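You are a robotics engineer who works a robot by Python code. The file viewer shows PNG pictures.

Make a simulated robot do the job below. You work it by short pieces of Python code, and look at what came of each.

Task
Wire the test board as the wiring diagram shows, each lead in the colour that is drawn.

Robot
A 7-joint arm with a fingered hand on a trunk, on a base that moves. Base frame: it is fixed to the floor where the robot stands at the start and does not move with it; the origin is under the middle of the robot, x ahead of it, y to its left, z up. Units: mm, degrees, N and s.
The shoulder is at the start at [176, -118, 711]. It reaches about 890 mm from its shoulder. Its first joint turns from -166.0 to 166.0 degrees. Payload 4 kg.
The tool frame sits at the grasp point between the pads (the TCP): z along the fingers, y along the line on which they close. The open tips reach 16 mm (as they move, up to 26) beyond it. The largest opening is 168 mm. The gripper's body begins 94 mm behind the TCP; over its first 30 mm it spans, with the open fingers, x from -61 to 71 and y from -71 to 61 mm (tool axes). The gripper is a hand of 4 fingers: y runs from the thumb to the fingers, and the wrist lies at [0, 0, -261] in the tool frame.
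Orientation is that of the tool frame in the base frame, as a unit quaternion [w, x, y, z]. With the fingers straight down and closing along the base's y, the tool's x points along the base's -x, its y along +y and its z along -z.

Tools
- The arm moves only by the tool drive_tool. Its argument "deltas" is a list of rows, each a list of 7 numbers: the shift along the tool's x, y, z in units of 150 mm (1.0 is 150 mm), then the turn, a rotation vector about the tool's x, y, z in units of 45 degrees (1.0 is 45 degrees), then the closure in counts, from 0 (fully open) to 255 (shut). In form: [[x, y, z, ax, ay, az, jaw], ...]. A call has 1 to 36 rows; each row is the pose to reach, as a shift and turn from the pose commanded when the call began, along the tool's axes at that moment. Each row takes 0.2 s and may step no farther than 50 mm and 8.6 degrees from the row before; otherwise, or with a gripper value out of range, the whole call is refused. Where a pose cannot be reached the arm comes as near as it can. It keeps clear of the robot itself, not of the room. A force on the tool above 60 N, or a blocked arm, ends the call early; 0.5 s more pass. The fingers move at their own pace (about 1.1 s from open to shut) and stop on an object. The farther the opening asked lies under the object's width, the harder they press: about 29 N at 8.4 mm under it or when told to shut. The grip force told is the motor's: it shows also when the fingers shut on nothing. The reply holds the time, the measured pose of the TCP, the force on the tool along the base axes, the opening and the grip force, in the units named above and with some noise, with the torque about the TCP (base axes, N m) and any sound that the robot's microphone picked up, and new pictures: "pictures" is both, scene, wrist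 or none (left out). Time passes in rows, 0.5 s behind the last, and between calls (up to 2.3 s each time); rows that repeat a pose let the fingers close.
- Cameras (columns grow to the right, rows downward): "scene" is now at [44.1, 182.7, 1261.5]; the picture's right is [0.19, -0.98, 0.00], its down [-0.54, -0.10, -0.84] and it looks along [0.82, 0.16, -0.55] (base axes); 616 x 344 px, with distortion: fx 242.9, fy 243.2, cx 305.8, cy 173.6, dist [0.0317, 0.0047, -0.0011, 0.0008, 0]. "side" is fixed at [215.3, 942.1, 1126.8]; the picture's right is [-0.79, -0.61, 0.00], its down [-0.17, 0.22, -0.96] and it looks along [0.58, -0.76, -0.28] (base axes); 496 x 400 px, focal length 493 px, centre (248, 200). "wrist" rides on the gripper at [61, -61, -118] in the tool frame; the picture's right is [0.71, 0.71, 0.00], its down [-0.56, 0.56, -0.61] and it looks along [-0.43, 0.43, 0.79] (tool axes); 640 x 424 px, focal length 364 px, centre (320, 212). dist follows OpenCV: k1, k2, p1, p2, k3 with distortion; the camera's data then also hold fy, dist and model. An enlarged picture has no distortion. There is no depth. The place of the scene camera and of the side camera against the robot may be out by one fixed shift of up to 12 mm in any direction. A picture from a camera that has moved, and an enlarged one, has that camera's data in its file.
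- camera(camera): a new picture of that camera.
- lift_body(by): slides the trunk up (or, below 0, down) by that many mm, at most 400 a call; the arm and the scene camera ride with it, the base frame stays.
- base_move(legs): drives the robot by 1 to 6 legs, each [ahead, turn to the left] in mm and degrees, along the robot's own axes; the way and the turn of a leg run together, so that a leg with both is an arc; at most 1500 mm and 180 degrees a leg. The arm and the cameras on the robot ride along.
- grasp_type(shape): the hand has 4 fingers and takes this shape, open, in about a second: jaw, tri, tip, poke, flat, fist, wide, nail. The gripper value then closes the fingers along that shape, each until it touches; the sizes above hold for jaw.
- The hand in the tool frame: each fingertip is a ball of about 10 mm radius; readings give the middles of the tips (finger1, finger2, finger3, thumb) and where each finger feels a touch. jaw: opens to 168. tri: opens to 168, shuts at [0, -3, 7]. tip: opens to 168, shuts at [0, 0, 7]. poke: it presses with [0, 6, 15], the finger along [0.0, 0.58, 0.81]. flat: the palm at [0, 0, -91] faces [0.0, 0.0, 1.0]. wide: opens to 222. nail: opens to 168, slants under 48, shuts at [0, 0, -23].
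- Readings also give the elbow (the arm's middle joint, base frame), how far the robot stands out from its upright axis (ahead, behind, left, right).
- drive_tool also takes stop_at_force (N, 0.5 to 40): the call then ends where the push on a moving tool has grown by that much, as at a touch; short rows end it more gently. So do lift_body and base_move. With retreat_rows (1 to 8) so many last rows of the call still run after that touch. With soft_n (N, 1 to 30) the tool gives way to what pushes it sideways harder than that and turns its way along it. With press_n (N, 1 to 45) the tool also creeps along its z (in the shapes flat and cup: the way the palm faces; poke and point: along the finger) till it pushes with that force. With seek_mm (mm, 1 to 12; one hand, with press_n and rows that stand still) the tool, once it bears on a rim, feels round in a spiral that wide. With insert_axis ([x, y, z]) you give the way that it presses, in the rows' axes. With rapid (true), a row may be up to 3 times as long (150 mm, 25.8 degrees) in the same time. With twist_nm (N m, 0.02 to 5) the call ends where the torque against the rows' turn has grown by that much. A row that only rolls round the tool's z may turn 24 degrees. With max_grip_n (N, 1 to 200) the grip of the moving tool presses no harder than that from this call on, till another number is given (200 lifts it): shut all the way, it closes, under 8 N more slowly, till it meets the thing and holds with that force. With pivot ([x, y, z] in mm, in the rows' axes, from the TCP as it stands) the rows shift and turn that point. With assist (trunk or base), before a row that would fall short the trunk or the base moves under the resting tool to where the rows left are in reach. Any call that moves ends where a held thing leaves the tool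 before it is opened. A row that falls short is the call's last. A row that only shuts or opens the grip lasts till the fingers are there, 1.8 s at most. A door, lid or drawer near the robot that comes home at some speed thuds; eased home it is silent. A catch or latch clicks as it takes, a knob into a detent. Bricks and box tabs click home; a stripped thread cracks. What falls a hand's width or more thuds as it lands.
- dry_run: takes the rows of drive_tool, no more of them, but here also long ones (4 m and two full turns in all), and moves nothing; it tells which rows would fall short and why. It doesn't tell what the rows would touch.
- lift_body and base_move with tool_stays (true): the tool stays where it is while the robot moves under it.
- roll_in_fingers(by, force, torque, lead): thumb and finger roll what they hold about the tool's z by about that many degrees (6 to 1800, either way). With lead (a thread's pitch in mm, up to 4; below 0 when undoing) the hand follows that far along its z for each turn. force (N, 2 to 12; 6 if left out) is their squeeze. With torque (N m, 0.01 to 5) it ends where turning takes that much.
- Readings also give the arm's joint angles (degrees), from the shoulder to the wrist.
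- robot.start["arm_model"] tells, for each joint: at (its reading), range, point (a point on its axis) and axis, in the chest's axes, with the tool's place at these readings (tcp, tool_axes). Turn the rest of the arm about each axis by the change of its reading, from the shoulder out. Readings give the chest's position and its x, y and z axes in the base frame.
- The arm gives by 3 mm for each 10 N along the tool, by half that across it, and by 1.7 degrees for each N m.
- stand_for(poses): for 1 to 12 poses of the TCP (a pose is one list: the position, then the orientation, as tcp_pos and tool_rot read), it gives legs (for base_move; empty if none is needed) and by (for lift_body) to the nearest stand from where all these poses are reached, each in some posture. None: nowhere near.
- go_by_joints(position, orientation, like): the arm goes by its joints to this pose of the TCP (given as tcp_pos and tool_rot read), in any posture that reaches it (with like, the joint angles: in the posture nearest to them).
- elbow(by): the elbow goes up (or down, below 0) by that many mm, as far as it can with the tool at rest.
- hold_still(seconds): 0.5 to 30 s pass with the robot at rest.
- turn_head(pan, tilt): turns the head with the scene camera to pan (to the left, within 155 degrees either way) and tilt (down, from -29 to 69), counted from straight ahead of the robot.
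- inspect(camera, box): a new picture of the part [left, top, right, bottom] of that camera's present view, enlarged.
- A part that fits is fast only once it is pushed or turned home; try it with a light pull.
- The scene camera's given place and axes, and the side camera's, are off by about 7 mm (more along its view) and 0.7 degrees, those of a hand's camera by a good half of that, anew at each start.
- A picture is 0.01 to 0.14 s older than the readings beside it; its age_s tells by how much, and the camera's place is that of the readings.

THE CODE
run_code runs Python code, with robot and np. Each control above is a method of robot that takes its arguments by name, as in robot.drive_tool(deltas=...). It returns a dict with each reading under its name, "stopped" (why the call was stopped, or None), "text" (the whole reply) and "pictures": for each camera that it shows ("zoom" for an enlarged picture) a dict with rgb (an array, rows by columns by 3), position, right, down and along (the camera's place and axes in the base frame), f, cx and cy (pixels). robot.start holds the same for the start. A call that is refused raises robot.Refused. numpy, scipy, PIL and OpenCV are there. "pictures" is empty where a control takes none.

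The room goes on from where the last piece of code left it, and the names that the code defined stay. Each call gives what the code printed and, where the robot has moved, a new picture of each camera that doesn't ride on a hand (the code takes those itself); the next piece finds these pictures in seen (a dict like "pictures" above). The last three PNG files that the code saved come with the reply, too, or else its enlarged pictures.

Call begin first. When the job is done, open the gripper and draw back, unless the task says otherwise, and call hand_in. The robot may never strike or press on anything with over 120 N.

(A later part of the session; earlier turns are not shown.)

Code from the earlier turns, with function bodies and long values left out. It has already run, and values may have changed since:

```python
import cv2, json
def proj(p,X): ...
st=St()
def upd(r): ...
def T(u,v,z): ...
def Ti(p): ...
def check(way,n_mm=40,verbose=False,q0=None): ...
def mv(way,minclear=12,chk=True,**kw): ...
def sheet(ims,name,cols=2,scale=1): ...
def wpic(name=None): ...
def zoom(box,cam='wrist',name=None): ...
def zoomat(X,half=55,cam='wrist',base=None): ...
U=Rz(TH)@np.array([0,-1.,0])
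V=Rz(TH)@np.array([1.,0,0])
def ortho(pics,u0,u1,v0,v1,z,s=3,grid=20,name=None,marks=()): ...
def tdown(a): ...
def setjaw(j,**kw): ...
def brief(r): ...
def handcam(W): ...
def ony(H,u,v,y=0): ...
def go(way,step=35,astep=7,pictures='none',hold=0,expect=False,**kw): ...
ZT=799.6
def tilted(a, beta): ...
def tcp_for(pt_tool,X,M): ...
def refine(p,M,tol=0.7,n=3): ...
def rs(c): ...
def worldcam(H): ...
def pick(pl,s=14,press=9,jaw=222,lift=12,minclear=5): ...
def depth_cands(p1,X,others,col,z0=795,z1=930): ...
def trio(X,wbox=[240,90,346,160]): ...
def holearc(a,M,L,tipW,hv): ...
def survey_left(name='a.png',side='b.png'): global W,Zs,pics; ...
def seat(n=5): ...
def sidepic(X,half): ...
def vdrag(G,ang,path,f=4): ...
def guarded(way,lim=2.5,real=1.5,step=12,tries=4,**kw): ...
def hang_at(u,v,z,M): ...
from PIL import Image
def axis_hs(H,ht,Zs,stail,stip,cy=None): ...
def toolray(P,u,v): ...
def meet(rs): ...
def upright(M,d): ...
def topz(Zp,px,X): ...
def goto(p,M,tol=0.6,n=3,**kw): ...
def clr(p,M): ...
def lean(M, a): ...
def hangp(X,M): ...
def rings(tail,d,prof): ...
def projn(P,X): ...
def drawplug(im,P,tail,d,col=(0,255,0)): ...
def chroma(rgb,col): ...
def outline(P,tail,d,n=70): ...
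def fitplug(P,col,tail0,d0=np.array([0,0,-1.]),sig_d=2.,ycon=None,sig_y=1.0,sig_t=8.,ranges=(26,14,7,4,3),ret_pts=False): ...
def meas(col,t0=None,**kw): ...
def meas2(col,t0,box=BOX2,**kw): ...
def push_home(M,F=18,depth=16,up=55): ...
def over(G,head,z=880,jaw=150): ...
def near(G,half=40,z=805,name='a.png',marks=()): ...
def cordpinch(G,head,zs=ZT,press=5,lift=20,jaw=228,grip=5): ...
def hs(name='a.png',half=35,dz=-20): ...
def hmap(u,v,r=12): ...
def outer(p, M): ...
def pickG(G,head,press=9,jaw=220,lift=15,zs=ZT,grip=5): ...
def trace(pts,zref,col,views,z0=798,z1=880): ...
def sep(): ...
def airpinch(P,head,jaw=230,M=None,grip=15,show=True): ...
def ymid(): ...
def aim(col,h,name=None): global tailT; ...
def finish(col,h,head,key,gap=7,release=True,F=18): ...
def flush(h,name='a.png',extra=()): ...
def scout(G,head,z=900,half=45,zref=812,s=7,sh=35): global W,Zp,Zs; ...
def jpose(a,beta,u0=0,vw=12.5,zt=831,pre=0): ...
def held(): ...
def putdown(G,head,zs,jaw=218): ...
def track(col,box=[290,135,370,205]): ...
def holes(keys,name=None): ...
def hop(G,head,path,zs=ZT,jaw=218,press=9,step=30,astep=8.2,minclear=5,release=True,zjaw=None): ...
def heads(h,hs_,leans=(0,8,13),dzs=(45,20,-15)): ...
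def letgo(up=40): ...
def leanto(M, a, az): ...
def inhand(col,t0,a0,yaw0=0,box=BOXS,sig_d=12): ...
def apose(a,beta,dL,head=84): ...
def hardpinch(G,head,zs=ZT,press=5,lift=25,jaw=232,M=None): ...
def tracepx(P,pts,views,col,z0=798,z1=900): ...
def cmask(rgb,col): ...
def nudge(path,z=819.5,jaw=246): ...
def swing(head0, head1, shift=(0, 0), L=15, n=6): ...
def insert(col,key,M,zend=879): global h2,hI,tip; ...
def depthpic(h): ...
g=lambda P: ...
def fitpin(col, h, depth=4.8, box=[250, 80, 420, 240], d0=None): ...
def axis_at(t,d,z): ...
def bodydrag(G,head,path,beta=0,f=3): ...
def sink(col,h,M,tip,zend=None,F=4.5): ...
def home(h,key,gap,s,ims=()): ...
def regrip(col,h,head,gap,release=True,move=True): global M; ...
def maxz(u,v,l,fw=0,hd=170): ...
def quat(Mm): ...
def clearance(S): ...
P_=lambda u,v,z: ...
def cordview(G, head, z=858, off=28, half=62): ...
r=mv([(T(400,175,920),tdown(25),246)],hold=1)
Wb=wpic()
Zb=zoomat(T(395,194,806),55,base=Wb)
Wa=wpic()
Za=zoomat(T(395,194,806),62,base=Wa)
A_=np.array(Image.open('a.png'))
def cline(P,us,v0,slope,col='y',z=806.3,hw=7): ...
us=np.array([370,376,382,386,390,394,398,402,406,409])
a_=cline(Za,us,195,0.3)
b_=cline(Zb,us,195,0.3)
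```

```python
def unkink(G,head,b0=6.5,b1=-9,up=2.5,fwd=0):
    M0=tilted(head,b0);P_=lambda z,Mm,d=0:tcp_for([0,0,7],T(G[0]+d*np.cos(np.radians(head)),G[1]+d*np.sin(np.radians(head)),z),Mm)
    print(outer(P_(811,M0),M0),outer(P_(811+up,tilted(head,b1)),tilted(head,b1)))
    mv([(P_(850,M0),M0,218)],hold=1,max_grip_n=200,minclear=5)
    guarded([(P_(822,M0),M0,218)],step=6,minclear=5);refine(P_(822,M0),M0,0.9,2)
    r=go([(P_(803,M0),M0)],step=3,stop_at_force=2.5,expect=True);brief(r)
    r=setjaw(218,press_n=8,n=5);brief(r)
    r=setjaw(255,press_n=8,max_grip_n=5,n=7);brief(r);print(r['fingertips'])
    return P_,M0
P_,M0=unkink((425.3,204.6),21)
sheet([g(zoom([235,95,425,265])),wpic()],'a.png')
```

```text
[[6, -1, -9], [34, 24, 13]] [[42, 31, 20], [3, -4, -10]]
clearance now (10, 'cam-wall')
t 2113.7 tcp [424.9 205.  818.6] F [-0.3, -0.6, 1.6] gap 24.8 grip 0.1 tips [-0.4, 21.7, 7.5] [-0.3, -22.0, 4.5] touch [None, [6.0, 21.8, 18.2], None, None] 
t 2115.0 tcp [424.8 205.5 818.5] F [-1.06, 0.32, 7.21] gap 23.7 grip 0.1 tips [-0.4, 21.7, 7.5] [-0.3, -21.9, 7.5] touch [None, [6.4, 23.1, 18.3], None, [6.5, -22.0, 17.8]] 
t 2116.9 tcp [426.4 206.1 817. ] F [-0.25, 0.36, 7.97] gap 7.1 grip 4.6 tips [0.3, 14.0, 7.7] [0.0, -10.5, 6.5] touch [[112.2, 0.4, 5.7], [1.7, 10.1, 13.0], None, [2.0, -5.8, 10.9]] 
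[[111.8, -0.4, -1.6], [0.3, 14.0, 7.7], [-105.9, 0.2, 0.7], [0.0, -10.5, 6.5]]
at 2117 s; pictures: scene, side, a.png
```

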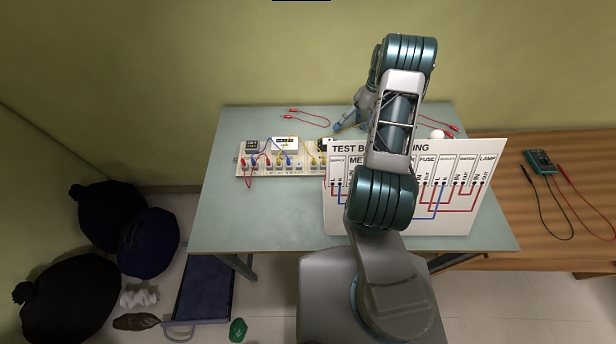

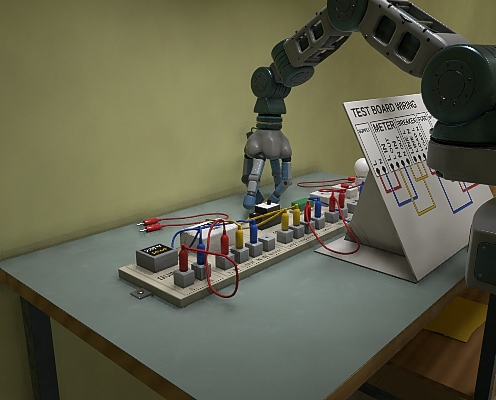

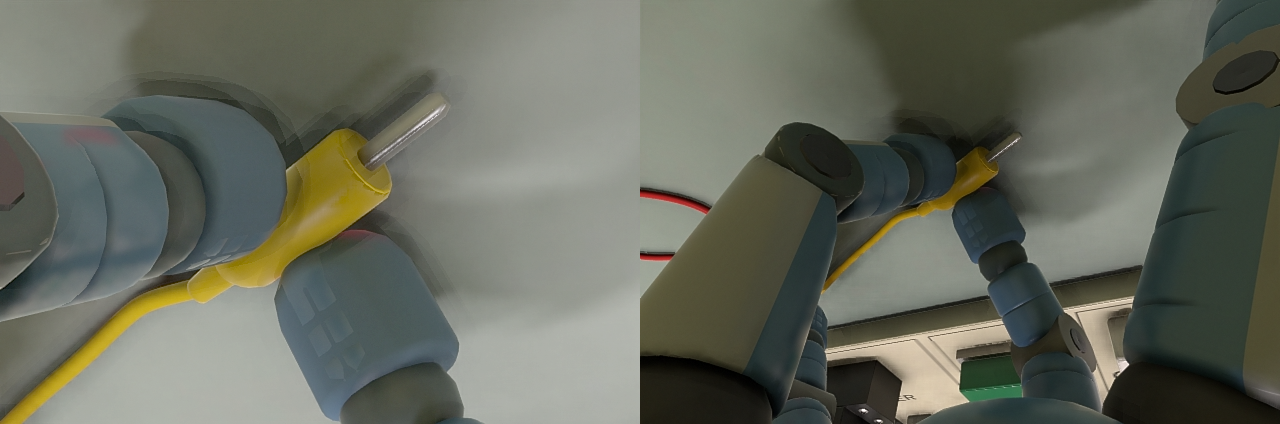

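```python
M1=tilted(21,-4)
r=go([(P_(813.5,M0),M0)],step=2,hold=1);brief(r)
r=go([(P_(814,M1),M1)],step=3,astep=2.5,hold=3);brief(r);print(r['fingertips'])
Z1=zoom([205,115,395,285])
for d in (8,14,19,23,27):
    r=go([(P_(814,M1,d),M1)],step=2,hold=5);brief(r)
    f=np.array(r['mean force']);ft=-(f@(U*np.cos(np.radians(21))+V*np.sin(np.radians(21))));print('d',d,'tension',round(ft,2))
    if ft>1.2: break
sheet([g(Z1),g(zoom([205,115,395,285])),wpic()],'a.png')
```

```text
t 2118.0 tcp [424.9 204.3 819. ] F [0.1, -1.4, 2.4] gap 6.2 grip 5.0 tips [0.3, 14.0, 7.7] [-0.6, -12.3, 6.9] touch [[108.7, -0.4, 6.7], [0.1, 6.2, 9.3], None, [-0.1, -5.6, 10.0]] 
t 2119.7 tcp [423.7 203.9 820.6] F [-0.2, 0.03, 0.58] gap 6.2 grip 4.6 tips [0.3, 14.0, 7.7] [-0.6, -12.3, 6.9] touch [None, [-0.2, 7.7, 9.7], None, [-0.3, -4.3, 10.2]] 
[[101.9, 0.2, 2.6], [0.3, 14.0, 7.7], [-102.3, 0.0, 3.4], [-0.6, -12.3, 6.9]]
t 2121.8 tcp [431.9 205.7 820.3] F [-0.26, 0.79, 0.98] gap 6.2 grip 5.1 tips [0.3, 14.0, 7.7] [-0.6, -12.3, 6.9] touch [None, [-0.2, 7.5, 9.5], None, [0.0, -4.8, 9.9]] 
d 8 tension 0.83
t 2123.7 tcp [437.7 210.7 821.7] F [-0.7, 0.37, 1.06] gap 6.2 grip 5.4 tips [0.3, 14.0, 7.7] [-0.6, -12.3, 6.9] touch [None, [-0.7, 7.3, 10.0], None, [0.1, -5.4, 10.4]] 
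d 14 tension 0.55
t 2125.4 tcp [444.1 211.8 820.3] F [-0.45, 0.73, 2.39] gap 5.5 grip 4.7 tips [0.0, 9.4, 5.1] [-0.1, -8.4, 5.1] touch [None, [0.3, 4.4, 10.5], None, [0.1, -4.7, 10.8]] 
d 19 tension 0.83
t 2126.9 tcp [446.2 211.6 821.7] F [-0.19, 0.94, 1.45] gap 5.0 grip 3.0 tips [0.0, 9.4, 5.1] [-0.5, -9.9, 5.7] touch [None, [0.0, 5.4, 11.2], None, [0.6, -3.1, 11.3]] 
d 23 tension 0.96
t 2128.8 tcp [448.7 212.5 821.7] F [-1.58, 2.2, 2.61] gap 5.1 grip 5.2 tips [0.0, 9.4, 5.1] [0.1, -8.4, 5.4] touch [None, [0.4, 4.4, 9.7], None, [-0.4, -1.9, 10.3]] 
d 27 tension 2.55
at 2129 s; pictures: scene, side, a.png
```

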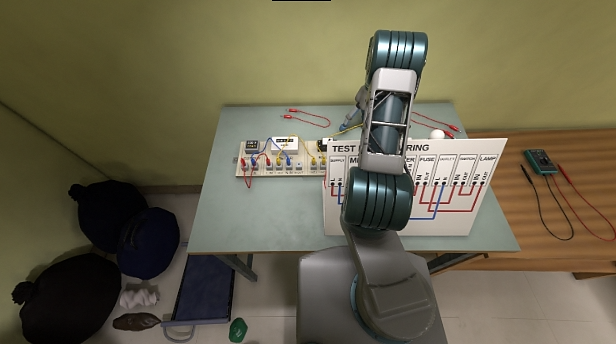

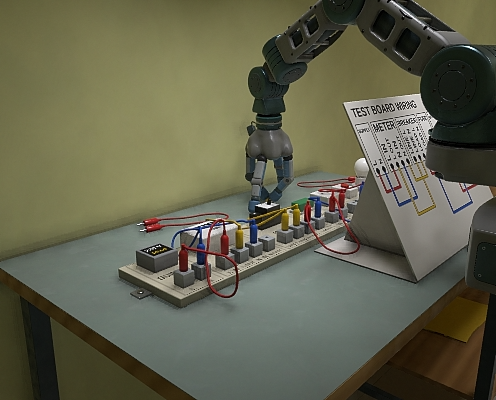

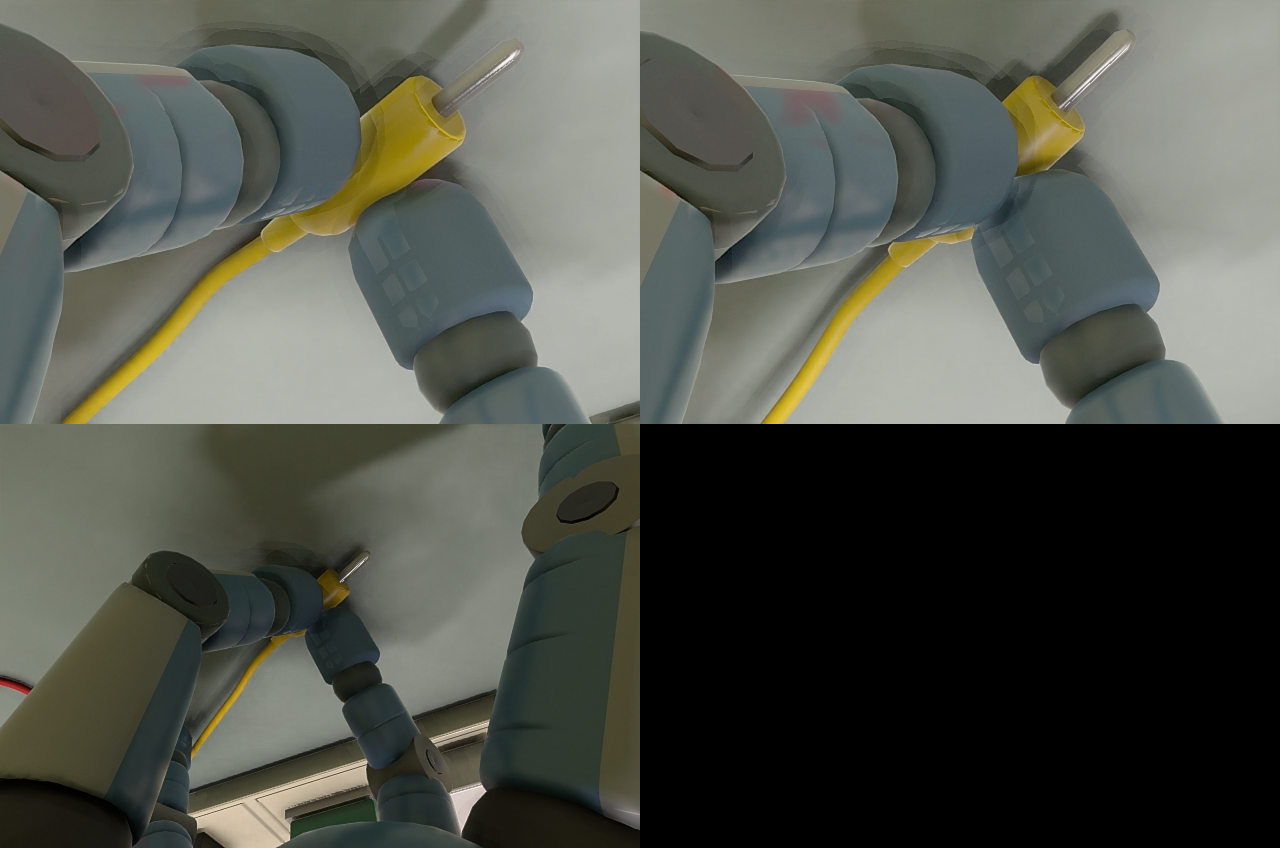

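```python
r=go([(P_(814,M1,20),M1)],step=2,hold=1);brief(r)
letgo(42)
mv([(T(415,202,862),tdown(30),165)],hold=3,minclear=8)
Wa=wpic();Za=zoomat(T(415,198,806),62,base=Wa)
ortho([Wa,Za],370,460,165,235,806.3,s=7,grid=10,name='a.png');A_=np.array(Image.open('a.png'))
sheet([A_,g(Za)],'a.png');print(Ti(Za['position']))
```

```text
t 2129.7 tcp [447.9 213.6 821.4] F [-0.8, -0.6, 4.3] gap 5.1 grip 5.0 tips [0.0, 9.4, 5.1] [0.1, -8.4, 5.4] touch [None, [-0.9, 4.3, 9.9], None, [0.2, -2.1, 9.3]] 
clearance now (11, 'cam-wall')
[438.  279.9 974.4]
at 2134 s; pictures: scene, side, a.png
```

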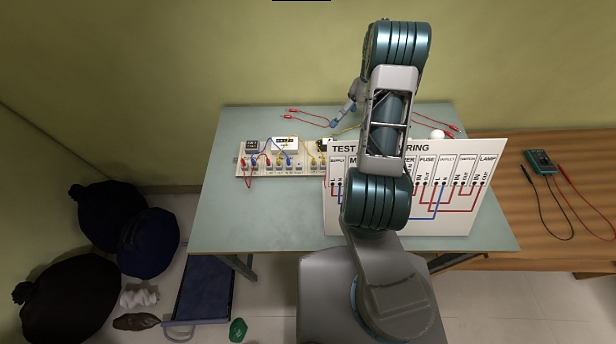

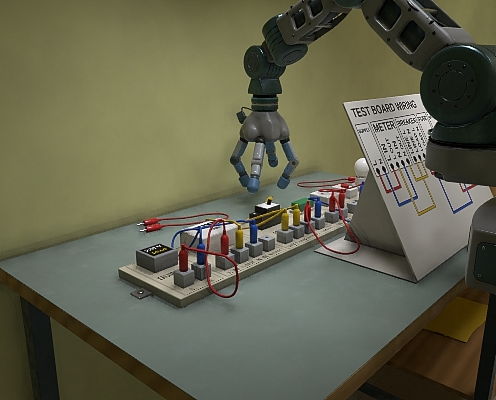

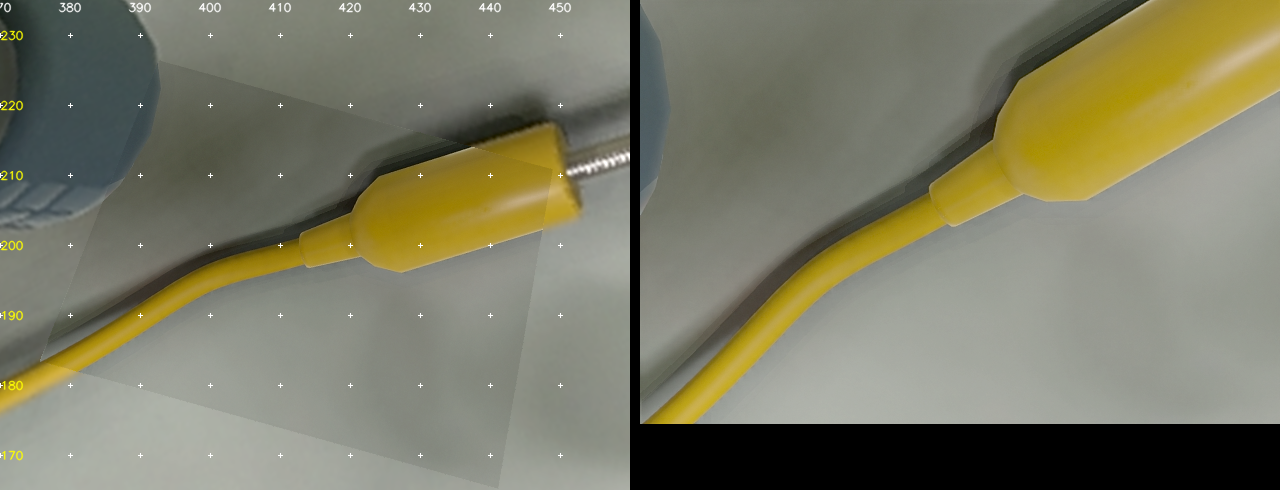

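```python
mv([(T(410,160,930),tdown(45),200),(T(410,160,930),tdown(130))]);mv([(T(410,160,930),tdown(215)),(T(410,175,890),tdown(240),150)],hold=3,minclear=8)
Wb=wpic();Zb=zoomat(T(405,196,806),55,base=Wb)
us=np.array([382,388,394,398,401,404,407,410,415,418])
a_=cline(Za,us,195,0.3);b_=cline(Zb,us,195,0.3)
ca,cb=Ti(Za['position']),Ti(Zb['position'])
for u,a,b in zip(us,a_,b_):
    sa=((ca[1]-a)-0.3*(ca[0]-u))/(ca[2]-806.3);sb=((cb[1]-b)-0.3*(cb[0]-u))/(cb[2]-806.3);d=(a-b)/(sa-sb)
    print(u,round(a,1),round(b,1),'h',round(6.7-d,1),'v',round(a-sa*d,1))
ortho([Wb,Zb],370,460,165,235,806.3,s=7,grid=10,name='a.png')
```

```text
382 184.6 185.5 h 7.6 v 185.0
388 188.2 188.0 h 6.5 v 188.1
394 192.1 190.5 h 5.1 v 191.4
398 194.4 192.2 h 4.4 v 193.4
401 195.8 193.3 h 4.2 v 194.7
404 196.8 194.3 h 4.2 v 195.7
407 197.5 195.4 h 4.5 v 196.6
410 198.3 196.4 h 4.8 v 197.4
415 199.8 198.7 h 5.6 v 199.3
418 200.7 199.6 h 5.6 v 200.2
at 2142 s; pictures: scene, side, a.png
```

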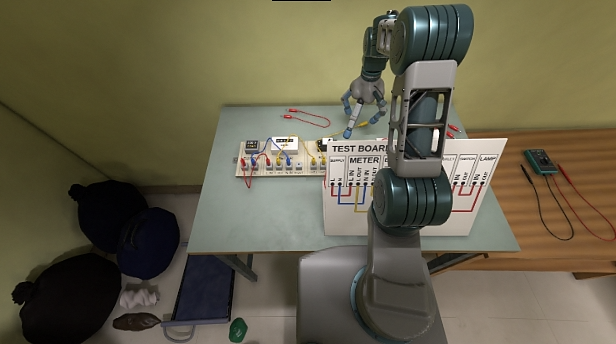

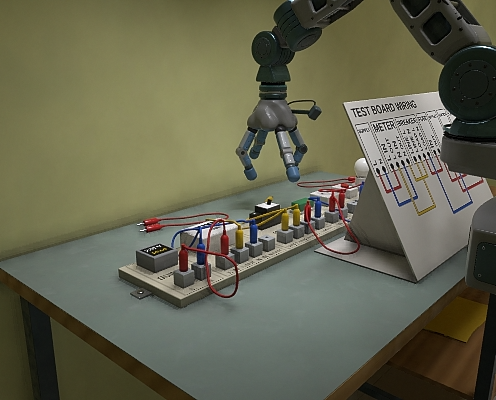

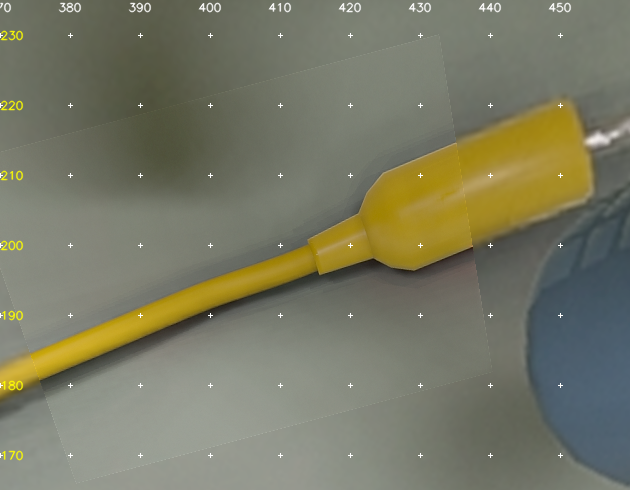

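```python
mv([(T(410,160,930),tdown(215),200),(T(410,160,930),tdown(130))]);mv([(T(410,160,930),tdown(45)),(T(404.5,195.9,875),tdown(15),232)],hold=2,minclear=8)
G=(404.6,195.6);M=tdown(14);zs=ZT;z1=zs+29
guarded([(T(*G,z1),M,232)],step=6,minclear=5,max_grip_n=200);refine(T(*G,z1),M,0.7,3)
r=go([(T(*G,zs+11),M)],step=3,stop_at_force=2.5,expect=True);brief(r)
Z0=zoom([255,135,385,265]);H=handcam(Z0)
ortho([worldcam(H)],375,435,170,220,804.7,s=10,grid=10,name='a.png',marks=[Ti(st.p+st.R@np.array([0,0,13.]))[:2]]);sheet([np.array(Image.open('a.png')),g(Z0)],'a.png')
```

```text
t 2155.5 tcp [404.6 196.4 819.2] F [-0.5, 0.1, 1.3] gap 14.9 grip 0.2 tips [0.1, 17.0, 6.9] [-0.1, -17.4, 6.8] touch [None, [5.2, 17.4, 17.8], None, None]
at 2155 s; pictures: scene, side, a.png
```

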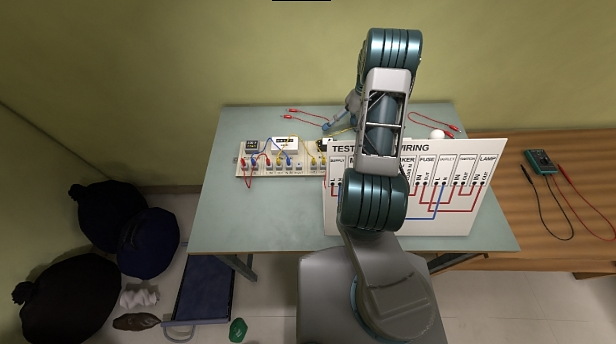

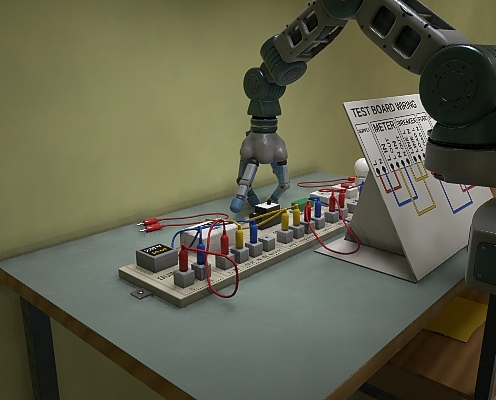

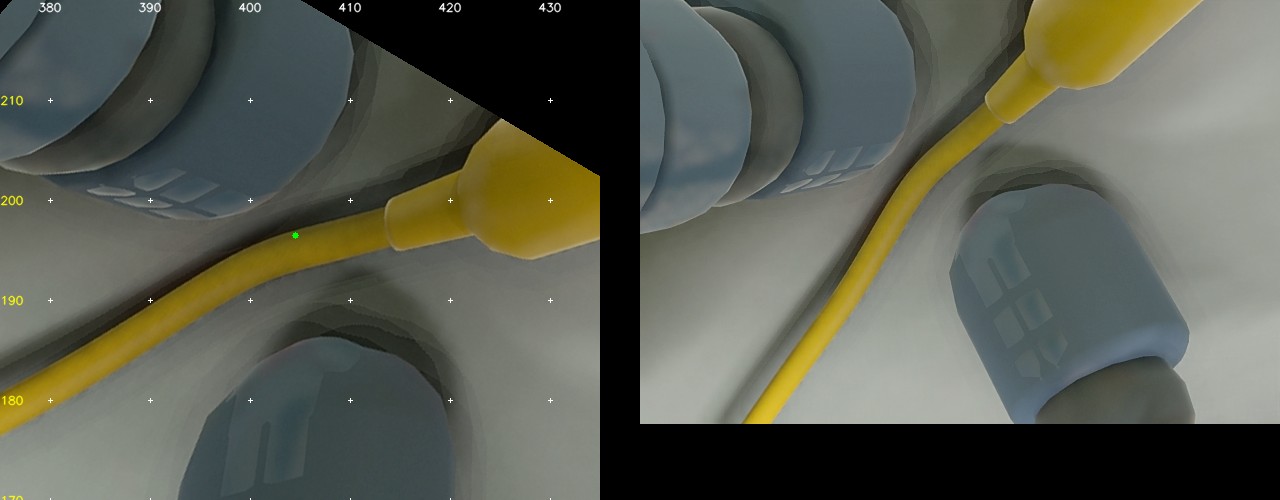

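```python
r=go([(T(404.9,195.0,820),M)],hold=2);brief(r)
r=setjaw(232,press_n=5,n=4);brief(r)
r=setjaw(246,press_n=5,n=3);brief(r);print(sep());Z1=zoom([235,115,405,265])
r=setjaw(254,press_n=5,n=3);brief(r);print(sep())
r=go([(st.p+[0,0,8],None)],step=4,hold=1);brief(r);print('sep',sep())
sheet([g(Z1),g(zoom([235,115,405,265]))],'a.png')
```

```text
t 2156.1 tcp [403.9 195.7 817.8] F [0.08, 0.5, 0.24] gap 14.8 grip 0.0 tips [0.1, 17.0, 6.9] [-0.1, -17.4, 6.8] touch None 
t 2157.1 tcp [404.4 194.6 817.6] F [-0.03, 0.05, 4.05] gap 15.5 grip 0.0 tips [0.1, 17.0, 6.9] [-0.1, -17.4, 6.8] touch [None, [-1.3, 17.3, 17.7], None, [-1.5, -17.3, 17.9]] 
t 2158.2 tcp [404.  193.9 816.2] F [0.4, 0.3, -0.2] gap 13.3 grip 28.7 tips [0.0, 4.2, 0.9] [0.4, -9.5, 2.7] touch None 
13.7
t 2159.8 tcp [403.7 194.  819.8] F [-0.89, 0.08, 8.23] gap 0.1 grip 29.2 tips [0.2, 6.6, 8.0] [0.1, -7.3, 8.4] touch None 
13.9
t 2161.0 tcp [404.2 194.7 823.9] F [0.0, 0.2, 0.2] gap 0.1 grip 29.1 tips [0.2, 6.6, 8.0] [-0.5, -5.0, 8.2] touch None 
sep 11.6
at 2161 s; pictures: scene, side, a.png
```

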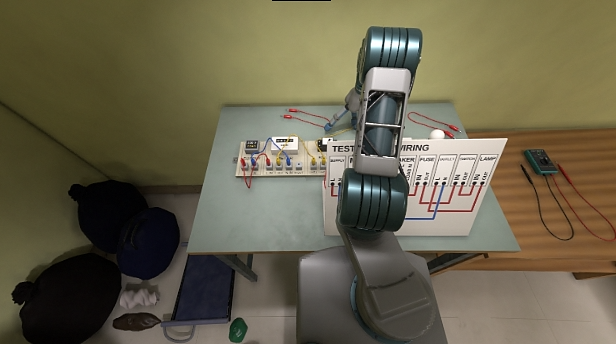

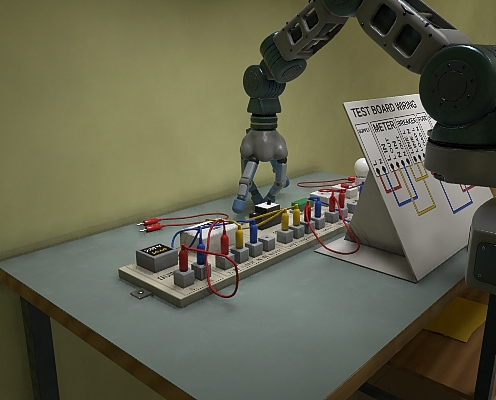

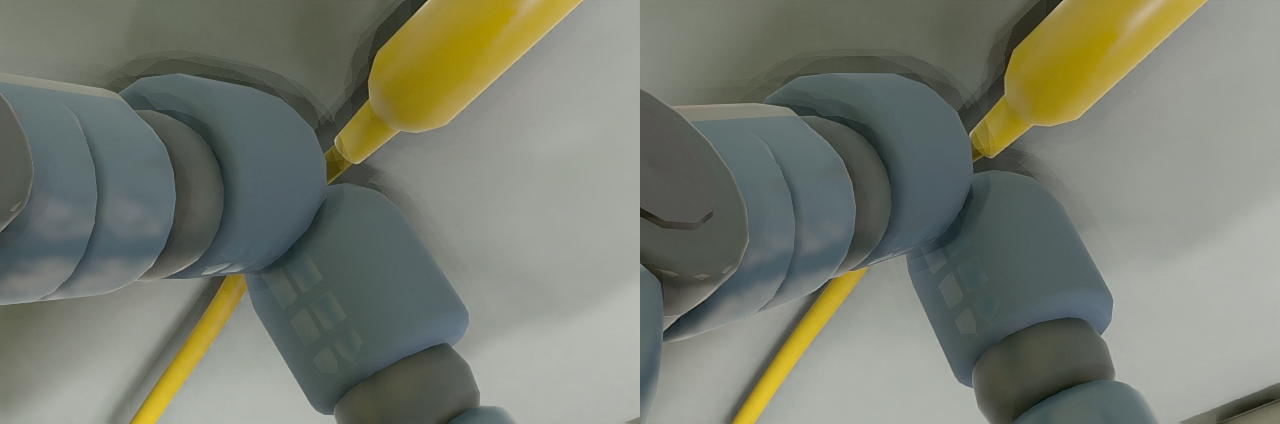

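```python
Z=zoom([235,115,405,265]);H=handcam(Z);print(Z['rgb'].shape)
X=ony(H,343,146,ymid());print(X,Ti(st.p+st.R@X))
r=go([(st.p+[0,0,5],None)],step=2.5,hold=2);brief(r);print(sep())
Z2=zoom([235,115,405,265]);sheet([g(Z),g(Z2)],'a.png')
```

```text
(424, 640, 3)
[ 8.5  0.8 16.9] [412.6 195.9 807.1]
t 2165.0 tcp [403.6 194.5 828.7] F [-0.34, 0.06, 0.38] gap 0.1 grip 29.1 tips [-0.1, 7.4, 7.8] [-0.4, -4.9, 5.7] touch None 
12.3
at 2165 s; pictures: scene, side, a.png
```

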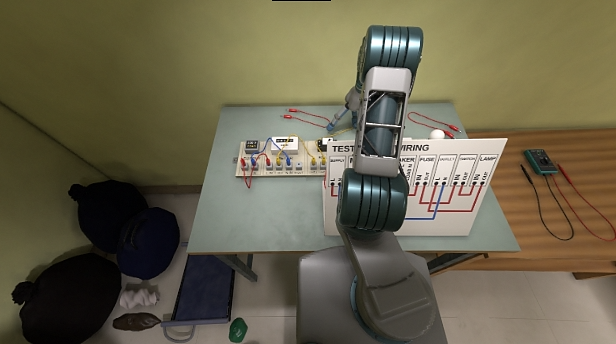

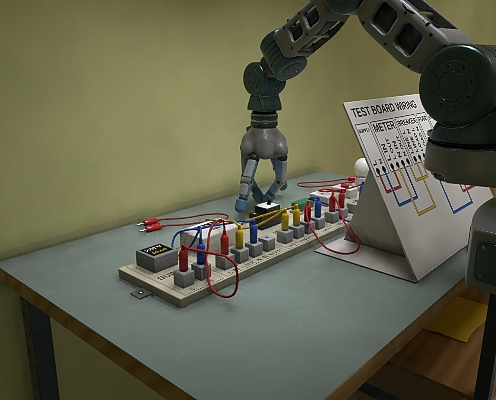

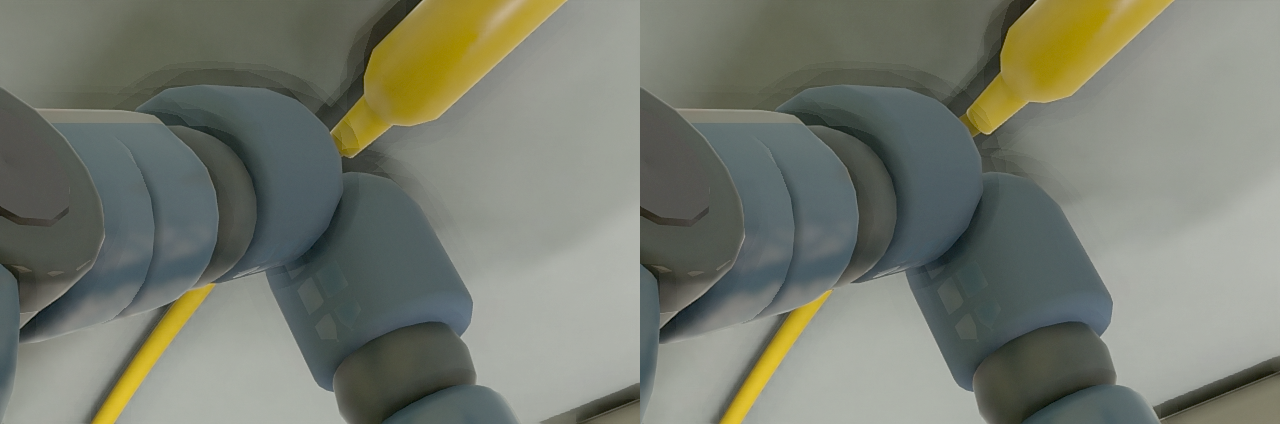

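```python
setjaw(225,n=3)
mv([(T(400,198,862),tdown(25),165)],hold=3,minclear=8)
Wa=wpic();Za=zoomat(T(395,192,806),80,base=Wa)
mv([(T(410,160,930),tdown(45),200),(T(410,160,930),tdown(130))]);mv([(T(410,160,930),tdown(215)),(T(395,170,890),tdown(240),150)],hold=3,minclear=8)
Wb=wpic();Zb=zoomat(T(390,190,806),80,base=Wb)
def cheight(Za,Zb,us,v0,sl,col='y',hw=9):
    a_=cline(Za,us,v0,sl,col,hw=hw);b_=cline(Zb,us,v0,sl,col,hw=hw);ca,cb=Ti(Za['position']),Ti(Zb['position'])
    for u,a,b in zip(us,a_,b_):
        sa=((ca[1]-a)-sl*(ca[0]-u))/(ca[2]-806.3);sb=((cb[1]-b)-sl*(cb[0]-u))/(cb[2]-806.3);d=(a-b)/(sa-sb)
        print(u,round(a,1),round(b,1),'h',round(6.7-d,1),'v',round(a-sa*d,1))
cheight(Za,Zb,np.array([360,366,372,378,384,390,396,402,408,415,418]),193,0.4)
ortho([Wa,Za],350,440,160,230,806.3,s=7,grid=10,name='a.png');A_=np.array(Image.open('a.png'));ortho([Wb,Zb],350,440,160,230,806.3,s=7,grid=10,name='a.png')
sheet([A_,np.array(Image.open('a.png')),Wb],'a.png')
```

```text
clearance now (19, 'cam-wall')
360 nan 173.4 h nan v nan
366 179.7 176.2 h 3.1 v 178.2
372 182.5 178.9 h 3.0 v 180.9
378 185.2 181.4 h 2.7 v 183.6
384 188.1 183.9 h 2.2 v 186.3
390 191.2 186.4 h 1.6 v 189.2
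396 194.1 188.9 h 1.1 v 191.9
402 196.0 191.0 h 1.3 v 193.9
408 196.6 193.1 h 3.0 v 195.1
415 197.4 195.9 h 5.1 v 196.7
418 198.3 196.8 h 5.1 v 197.6
at 2178 s; pictures: scene, side, a.png
```

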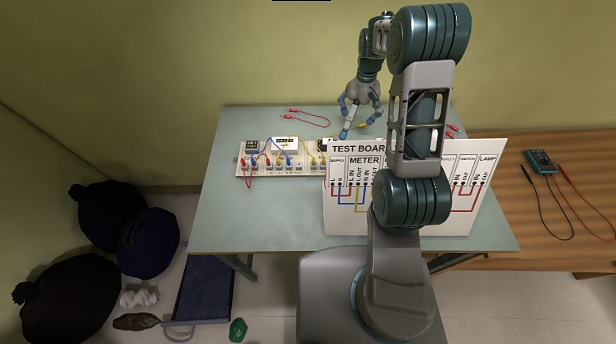

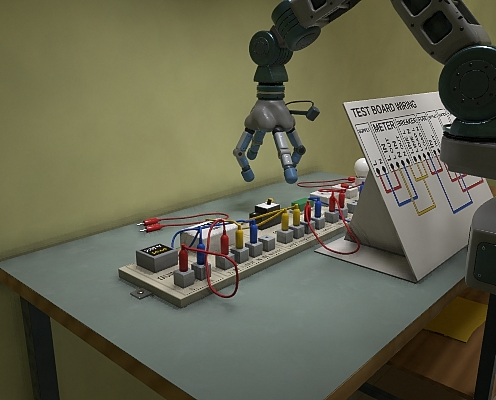

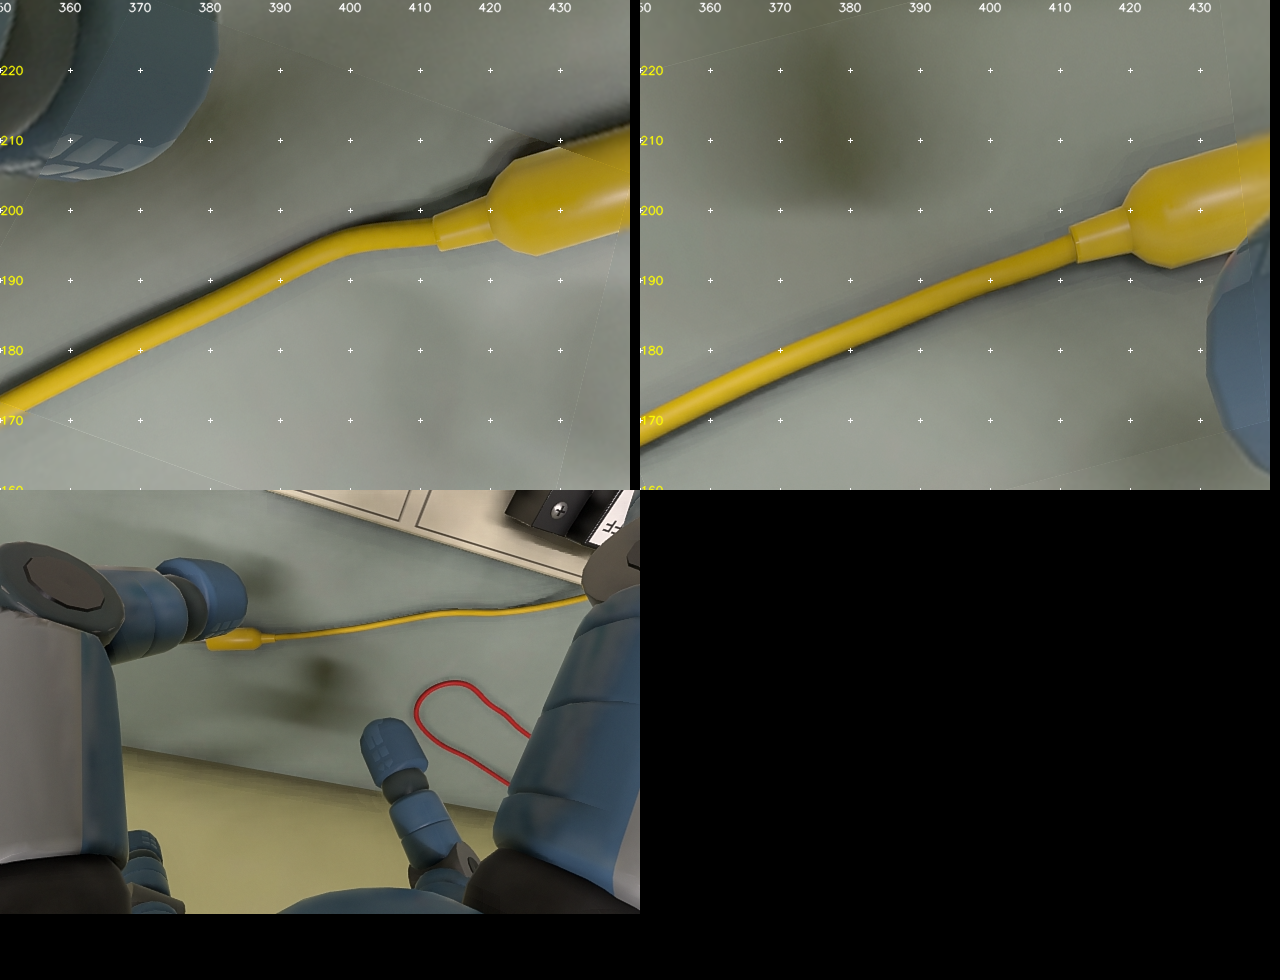

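```python
mv([(T(410,160,930),tdown(215),200),(T(410,160,930),tdown(130))]);mv([(T(410,160,930),tdown(45)),(T(403,194,875),tdown(15),232)],hold=2,minclear=8)
def pinch2(G,head,press=14,jaw=232,zs=ZT,j2=246):
    M=tdown(head);z1=zs+27;o=outer(T(*G,zs+18),M);assert min(o[0][0],o[1][0])>=3,o
    guarded([(T(*G,z1),M,jaw)],step=6,minclear=5,max_grip_n=200);refine(T(*G,z1),M,0.7,3)
    r=go([(T(*G,zs+11),M)],step=3,stop_at_force=2.5,expect=True);brief(r)
    r=setjaw(jaw,press_n=press,n=6);brief(r);Z0=zoom([235,115,405,265])
    r=setjaw(j2,press_n=press,n=3);brief(r);print(sep(),r['fingertips']);return Z0,zoom([235,115,405,265])
Z0,Z1=pinch2((402.8,193.6),14)
r=go([(st.p+[0,0,12],None)],step=4,hold=2);brief(r);print('sep',sep())
sheet([g(Z0),g(Z1),g(zoom([235,115,405,265]))],'a.png')
```

```text
t 2191.4 tcp [402.2 195.2 818.1] F [-1.3, 0.2, 0.4] gap 16.0 grip 0.0 tips [-0.6, 16.9, 7.2] [0.0, -16.6, 5.9] touch [None, [-1.2, 17.5, 17.9], None, None] 
t 2192.8 tcp [402.4 195.1 817.2] F [-1.15, 0.55, 12.22] gap 14.6 grip 0.1 tips [-0.6, 16.9, 7.2] [0.1, -15.1, 7.2] touch [None, [-1.7, 17.9, 17.3], None, [-1.8, -16.7, 17.4]] 
t 2194.9 tcp [402.2 196.8 812.8] F [0.09, 1.53, 13.76] gap 14.5 grip 29.1 tips [-0.4, 5.4, 1.4] [-0.5, -6.9, 0.1] touch None 
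12.3 [[103.4, -1.0, 2.5], [-0.4, 5.4, 1.4], [-102.9, -0.6, 2.1], [-0.5, -6.9, 0.1]]
t 2196.3 tcp [401.2 194.9 815.4] F [-0.04, -0.42, 0.25] gap 13.7 grip 29.0 tips [0.3, 5.3, 1.6] [0.2, -8.1, 2.1] touch None 
Traceback (most recent call last):
  File "code368", line 10, in <module>
    r=go([(st.p+[0,0,12],None)],step=4,hold=2);brief(r);print('sep',sep())
  File "code34", line 9, in go
    if not(expect and 'as much as was asked' in r['stopped']): brief(r);raise Halt(r['stopped'])
                                                                        ^^^^^^^^^^^^^^^^^^^^^^^^
Halt: stopped in row 5: the held thing left the tool; the commanded pose is now the measured one
at 2196 s; pictures: scene, side, 2754_zoom.png, 2756_zoom.png
```

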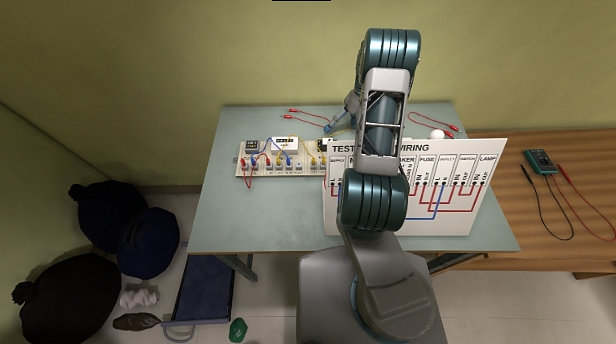

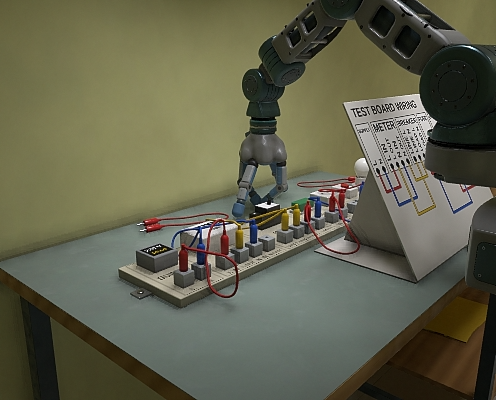

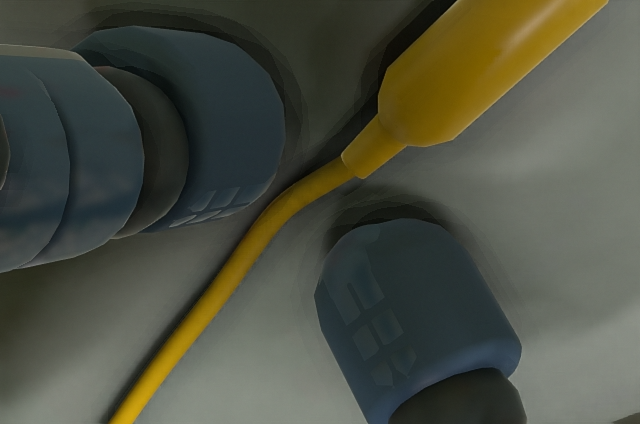

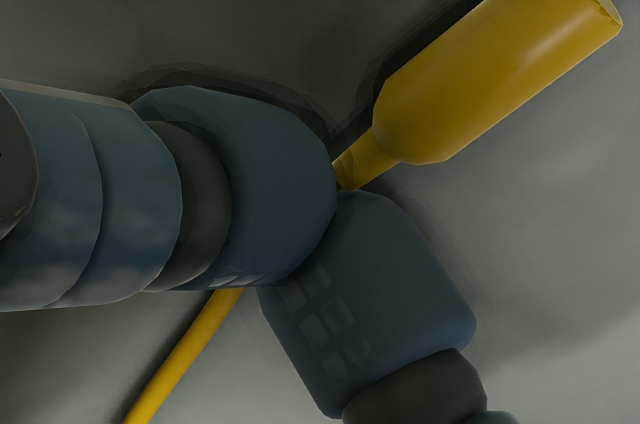

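```python
letgo(45)
mv([(T(415,195,864),tdown(20),175)],hold=3,minclear=8)
Wa=wpic();Za=zoomat(T(415,196,806),80,base=Wa)
ortho([Wa,Za],370,470,160,230,806.3,s=7,grid=10,name='a.png');print(st.r['fingertips'])
```

```text
clearance now (24, 'cam-wall')
[[123.5, -0.3, -12.6], [-0.2, 35.7, 7.4], [-123.1, 0.1, -11.9], [0.5, -35.7, 7.5]]
at 2202 s; pictures: scene, side, a.png
```

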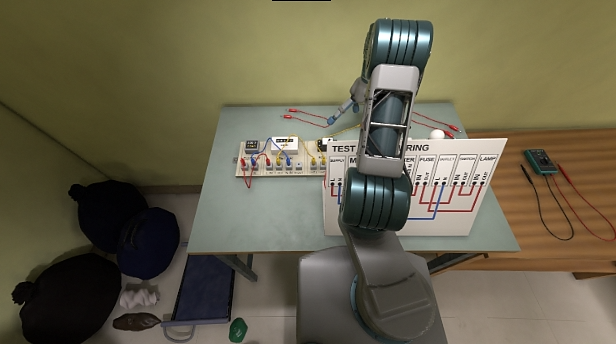

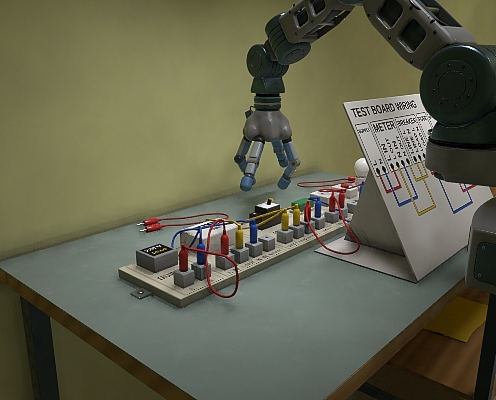

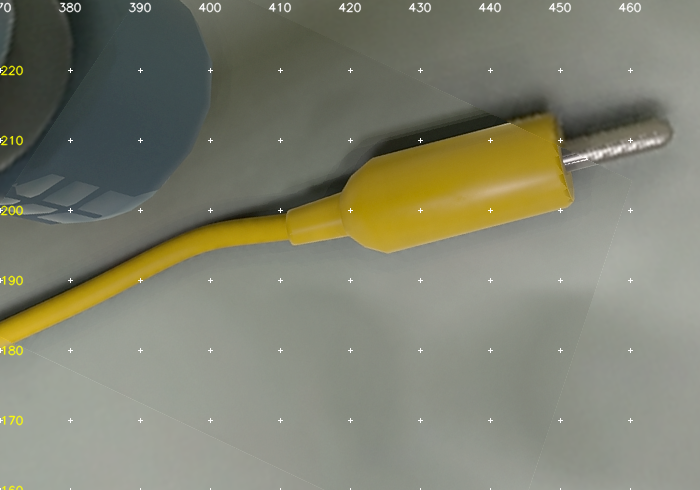

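```python
def rollplug(G,head,sgn=1,s0=-6,s1=19,jaw=205,f=3,fi=3):
    # sgn=+1 rolls toward head+90
    M=tdown(head);setjaw(jaw,n=3,max_grip_n=200);tp=np.mean([upd(robot.hold_still(seconds=0.5))['fingertips'][fi] for i in range(2)],0)
    n=sgn*np.array([np.cos(np.radians(head+90)),np.sin(np.radians(head+90))]);P=lambda s,z:tcp_for(tp,T(*(np.array(G)+n*s),z),M)
    print(outer(P(s0,822),M),outer(P(s1,822),M))
    mv([(P(s0,850),M),(P(s0,829),M)],hold=1,minclear=5);refine(P(s0,829),M,0.7,2)
    r=go([(P(s0,816),M)],step=2,stop_at_force=1.5,expect=True);brief(r);z=(st.p+st.R@tp)[2];Z0=zoom([180,90,430,280])
    r=go([(P(s1,z),M)],step=1.5,press_n=f,hold=6);brief(r);Z1=zoom([180,90,430,280])
    return Z0,Z1
Z0,Z1=rollplug((435,202.8),14)
sheet([g(Z0),g(Z1),wpic()],'a.png')
```

```text
[[31, 22, 13], [31, 22, 13]] [[31, 22, 13], [31, 22, 13]]
t 2208.8 tcp [441.4 172.5 826.9] F [0.4, -1.3, -0.1] gap 31.9 grip 0.0 tips [-0.2, 24.5, 7.4] [0.5, -25.6, 6.4] touch [None, None, None, [-0.1, -30.2, 15.0]] 
t 2213.8 tcp [436.9 197.7 816.9] F [-0.21, 0.38, 2.87] gap 32.4 grip 0.1 tips [-0.3, 25.9, 7.3] [0.6, -25.7, 7.1] touch [None, [-0.7, 27.3, 18.2], None, [0.0, -27.2, 17.1]]
at 2214 s; pictures: scene, side, a.png
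```

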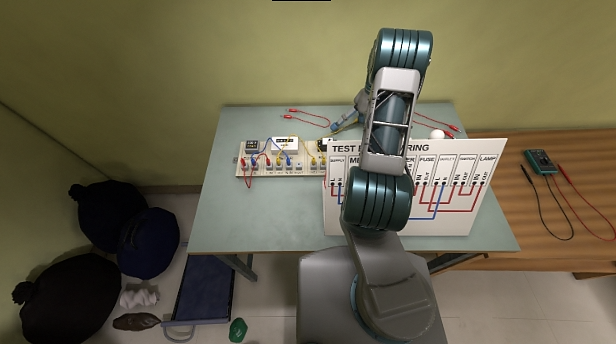

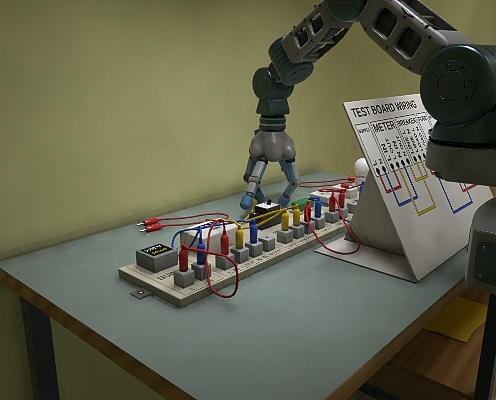

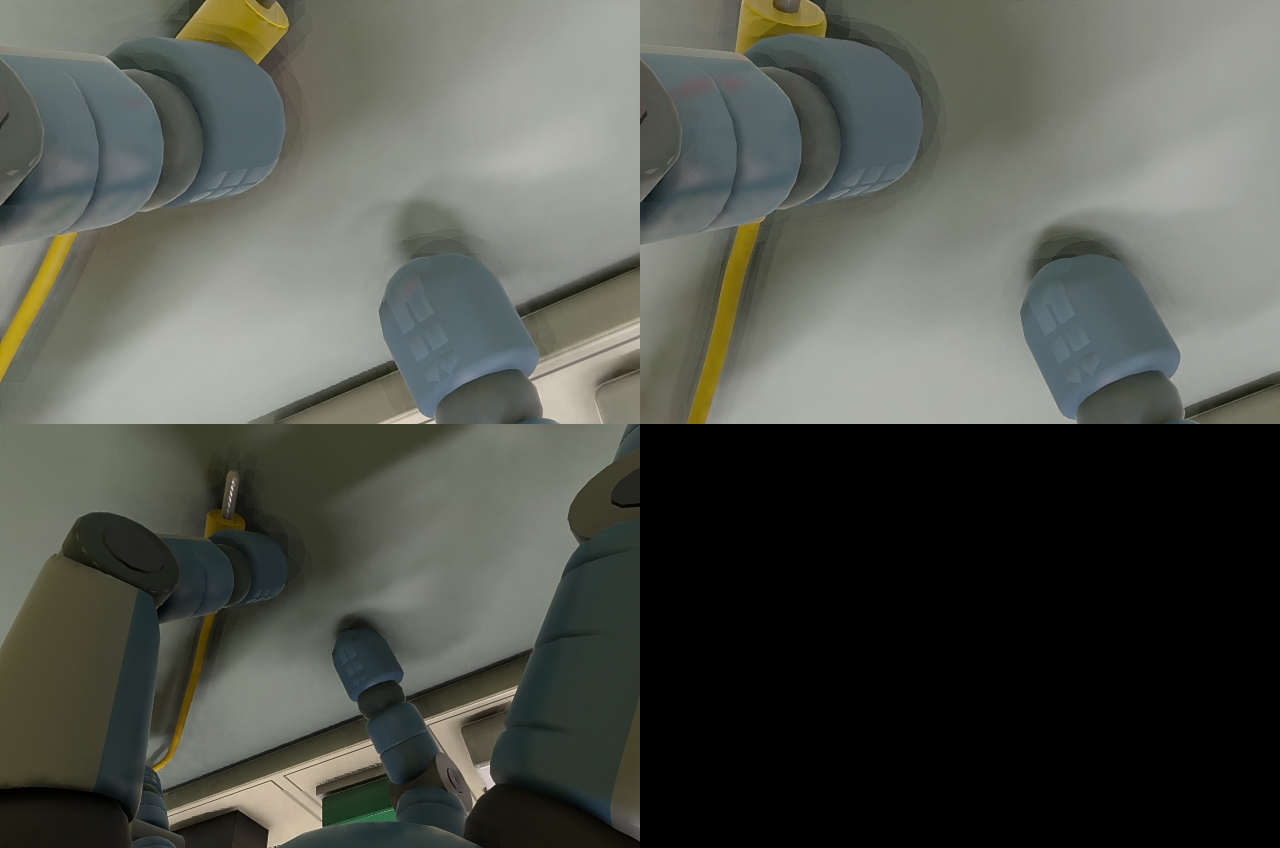

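```python
go([(st.p+[0,0,48],None)],step=12)
mv([(T(420,190,866),tdown(5+10),165)],hold=3,minclear=8)
Wa=wpic();Za=zoomat(T(400,212,806),80,base=Wa)
ortho([Wa,Za],350,460,170,270,806.3,s=6,grid=10,name='a.png');A_=np.array(Image.open('a.png'))
mv([(T(410,160,930),tdown(45),200),(T(410,160,930),tdown(130))]);mv([(T(410,160,930),tdown(215)),(T(410,185,890),tdown(255),150)],hold=3,minclear=8)
Wb=wpic();Zb=zoomat(T(400,212,806),80,base=Wb)
ortho([Wb,Zb],350,460,170,270,806.3,s=6,grid=10,name='a.png')
sheet([A_,np.array(Image.open('a.png')),Wa,Wb],'a.png');print(Ti(Za['position']),Ti(Zb['position']))
```

```text
clearance now (19, 'outer-wall')
[465.5 260.  978. ] [ 449.   111.3 1001. ]
at 2225 s; pictures: scene, side, a.png
```

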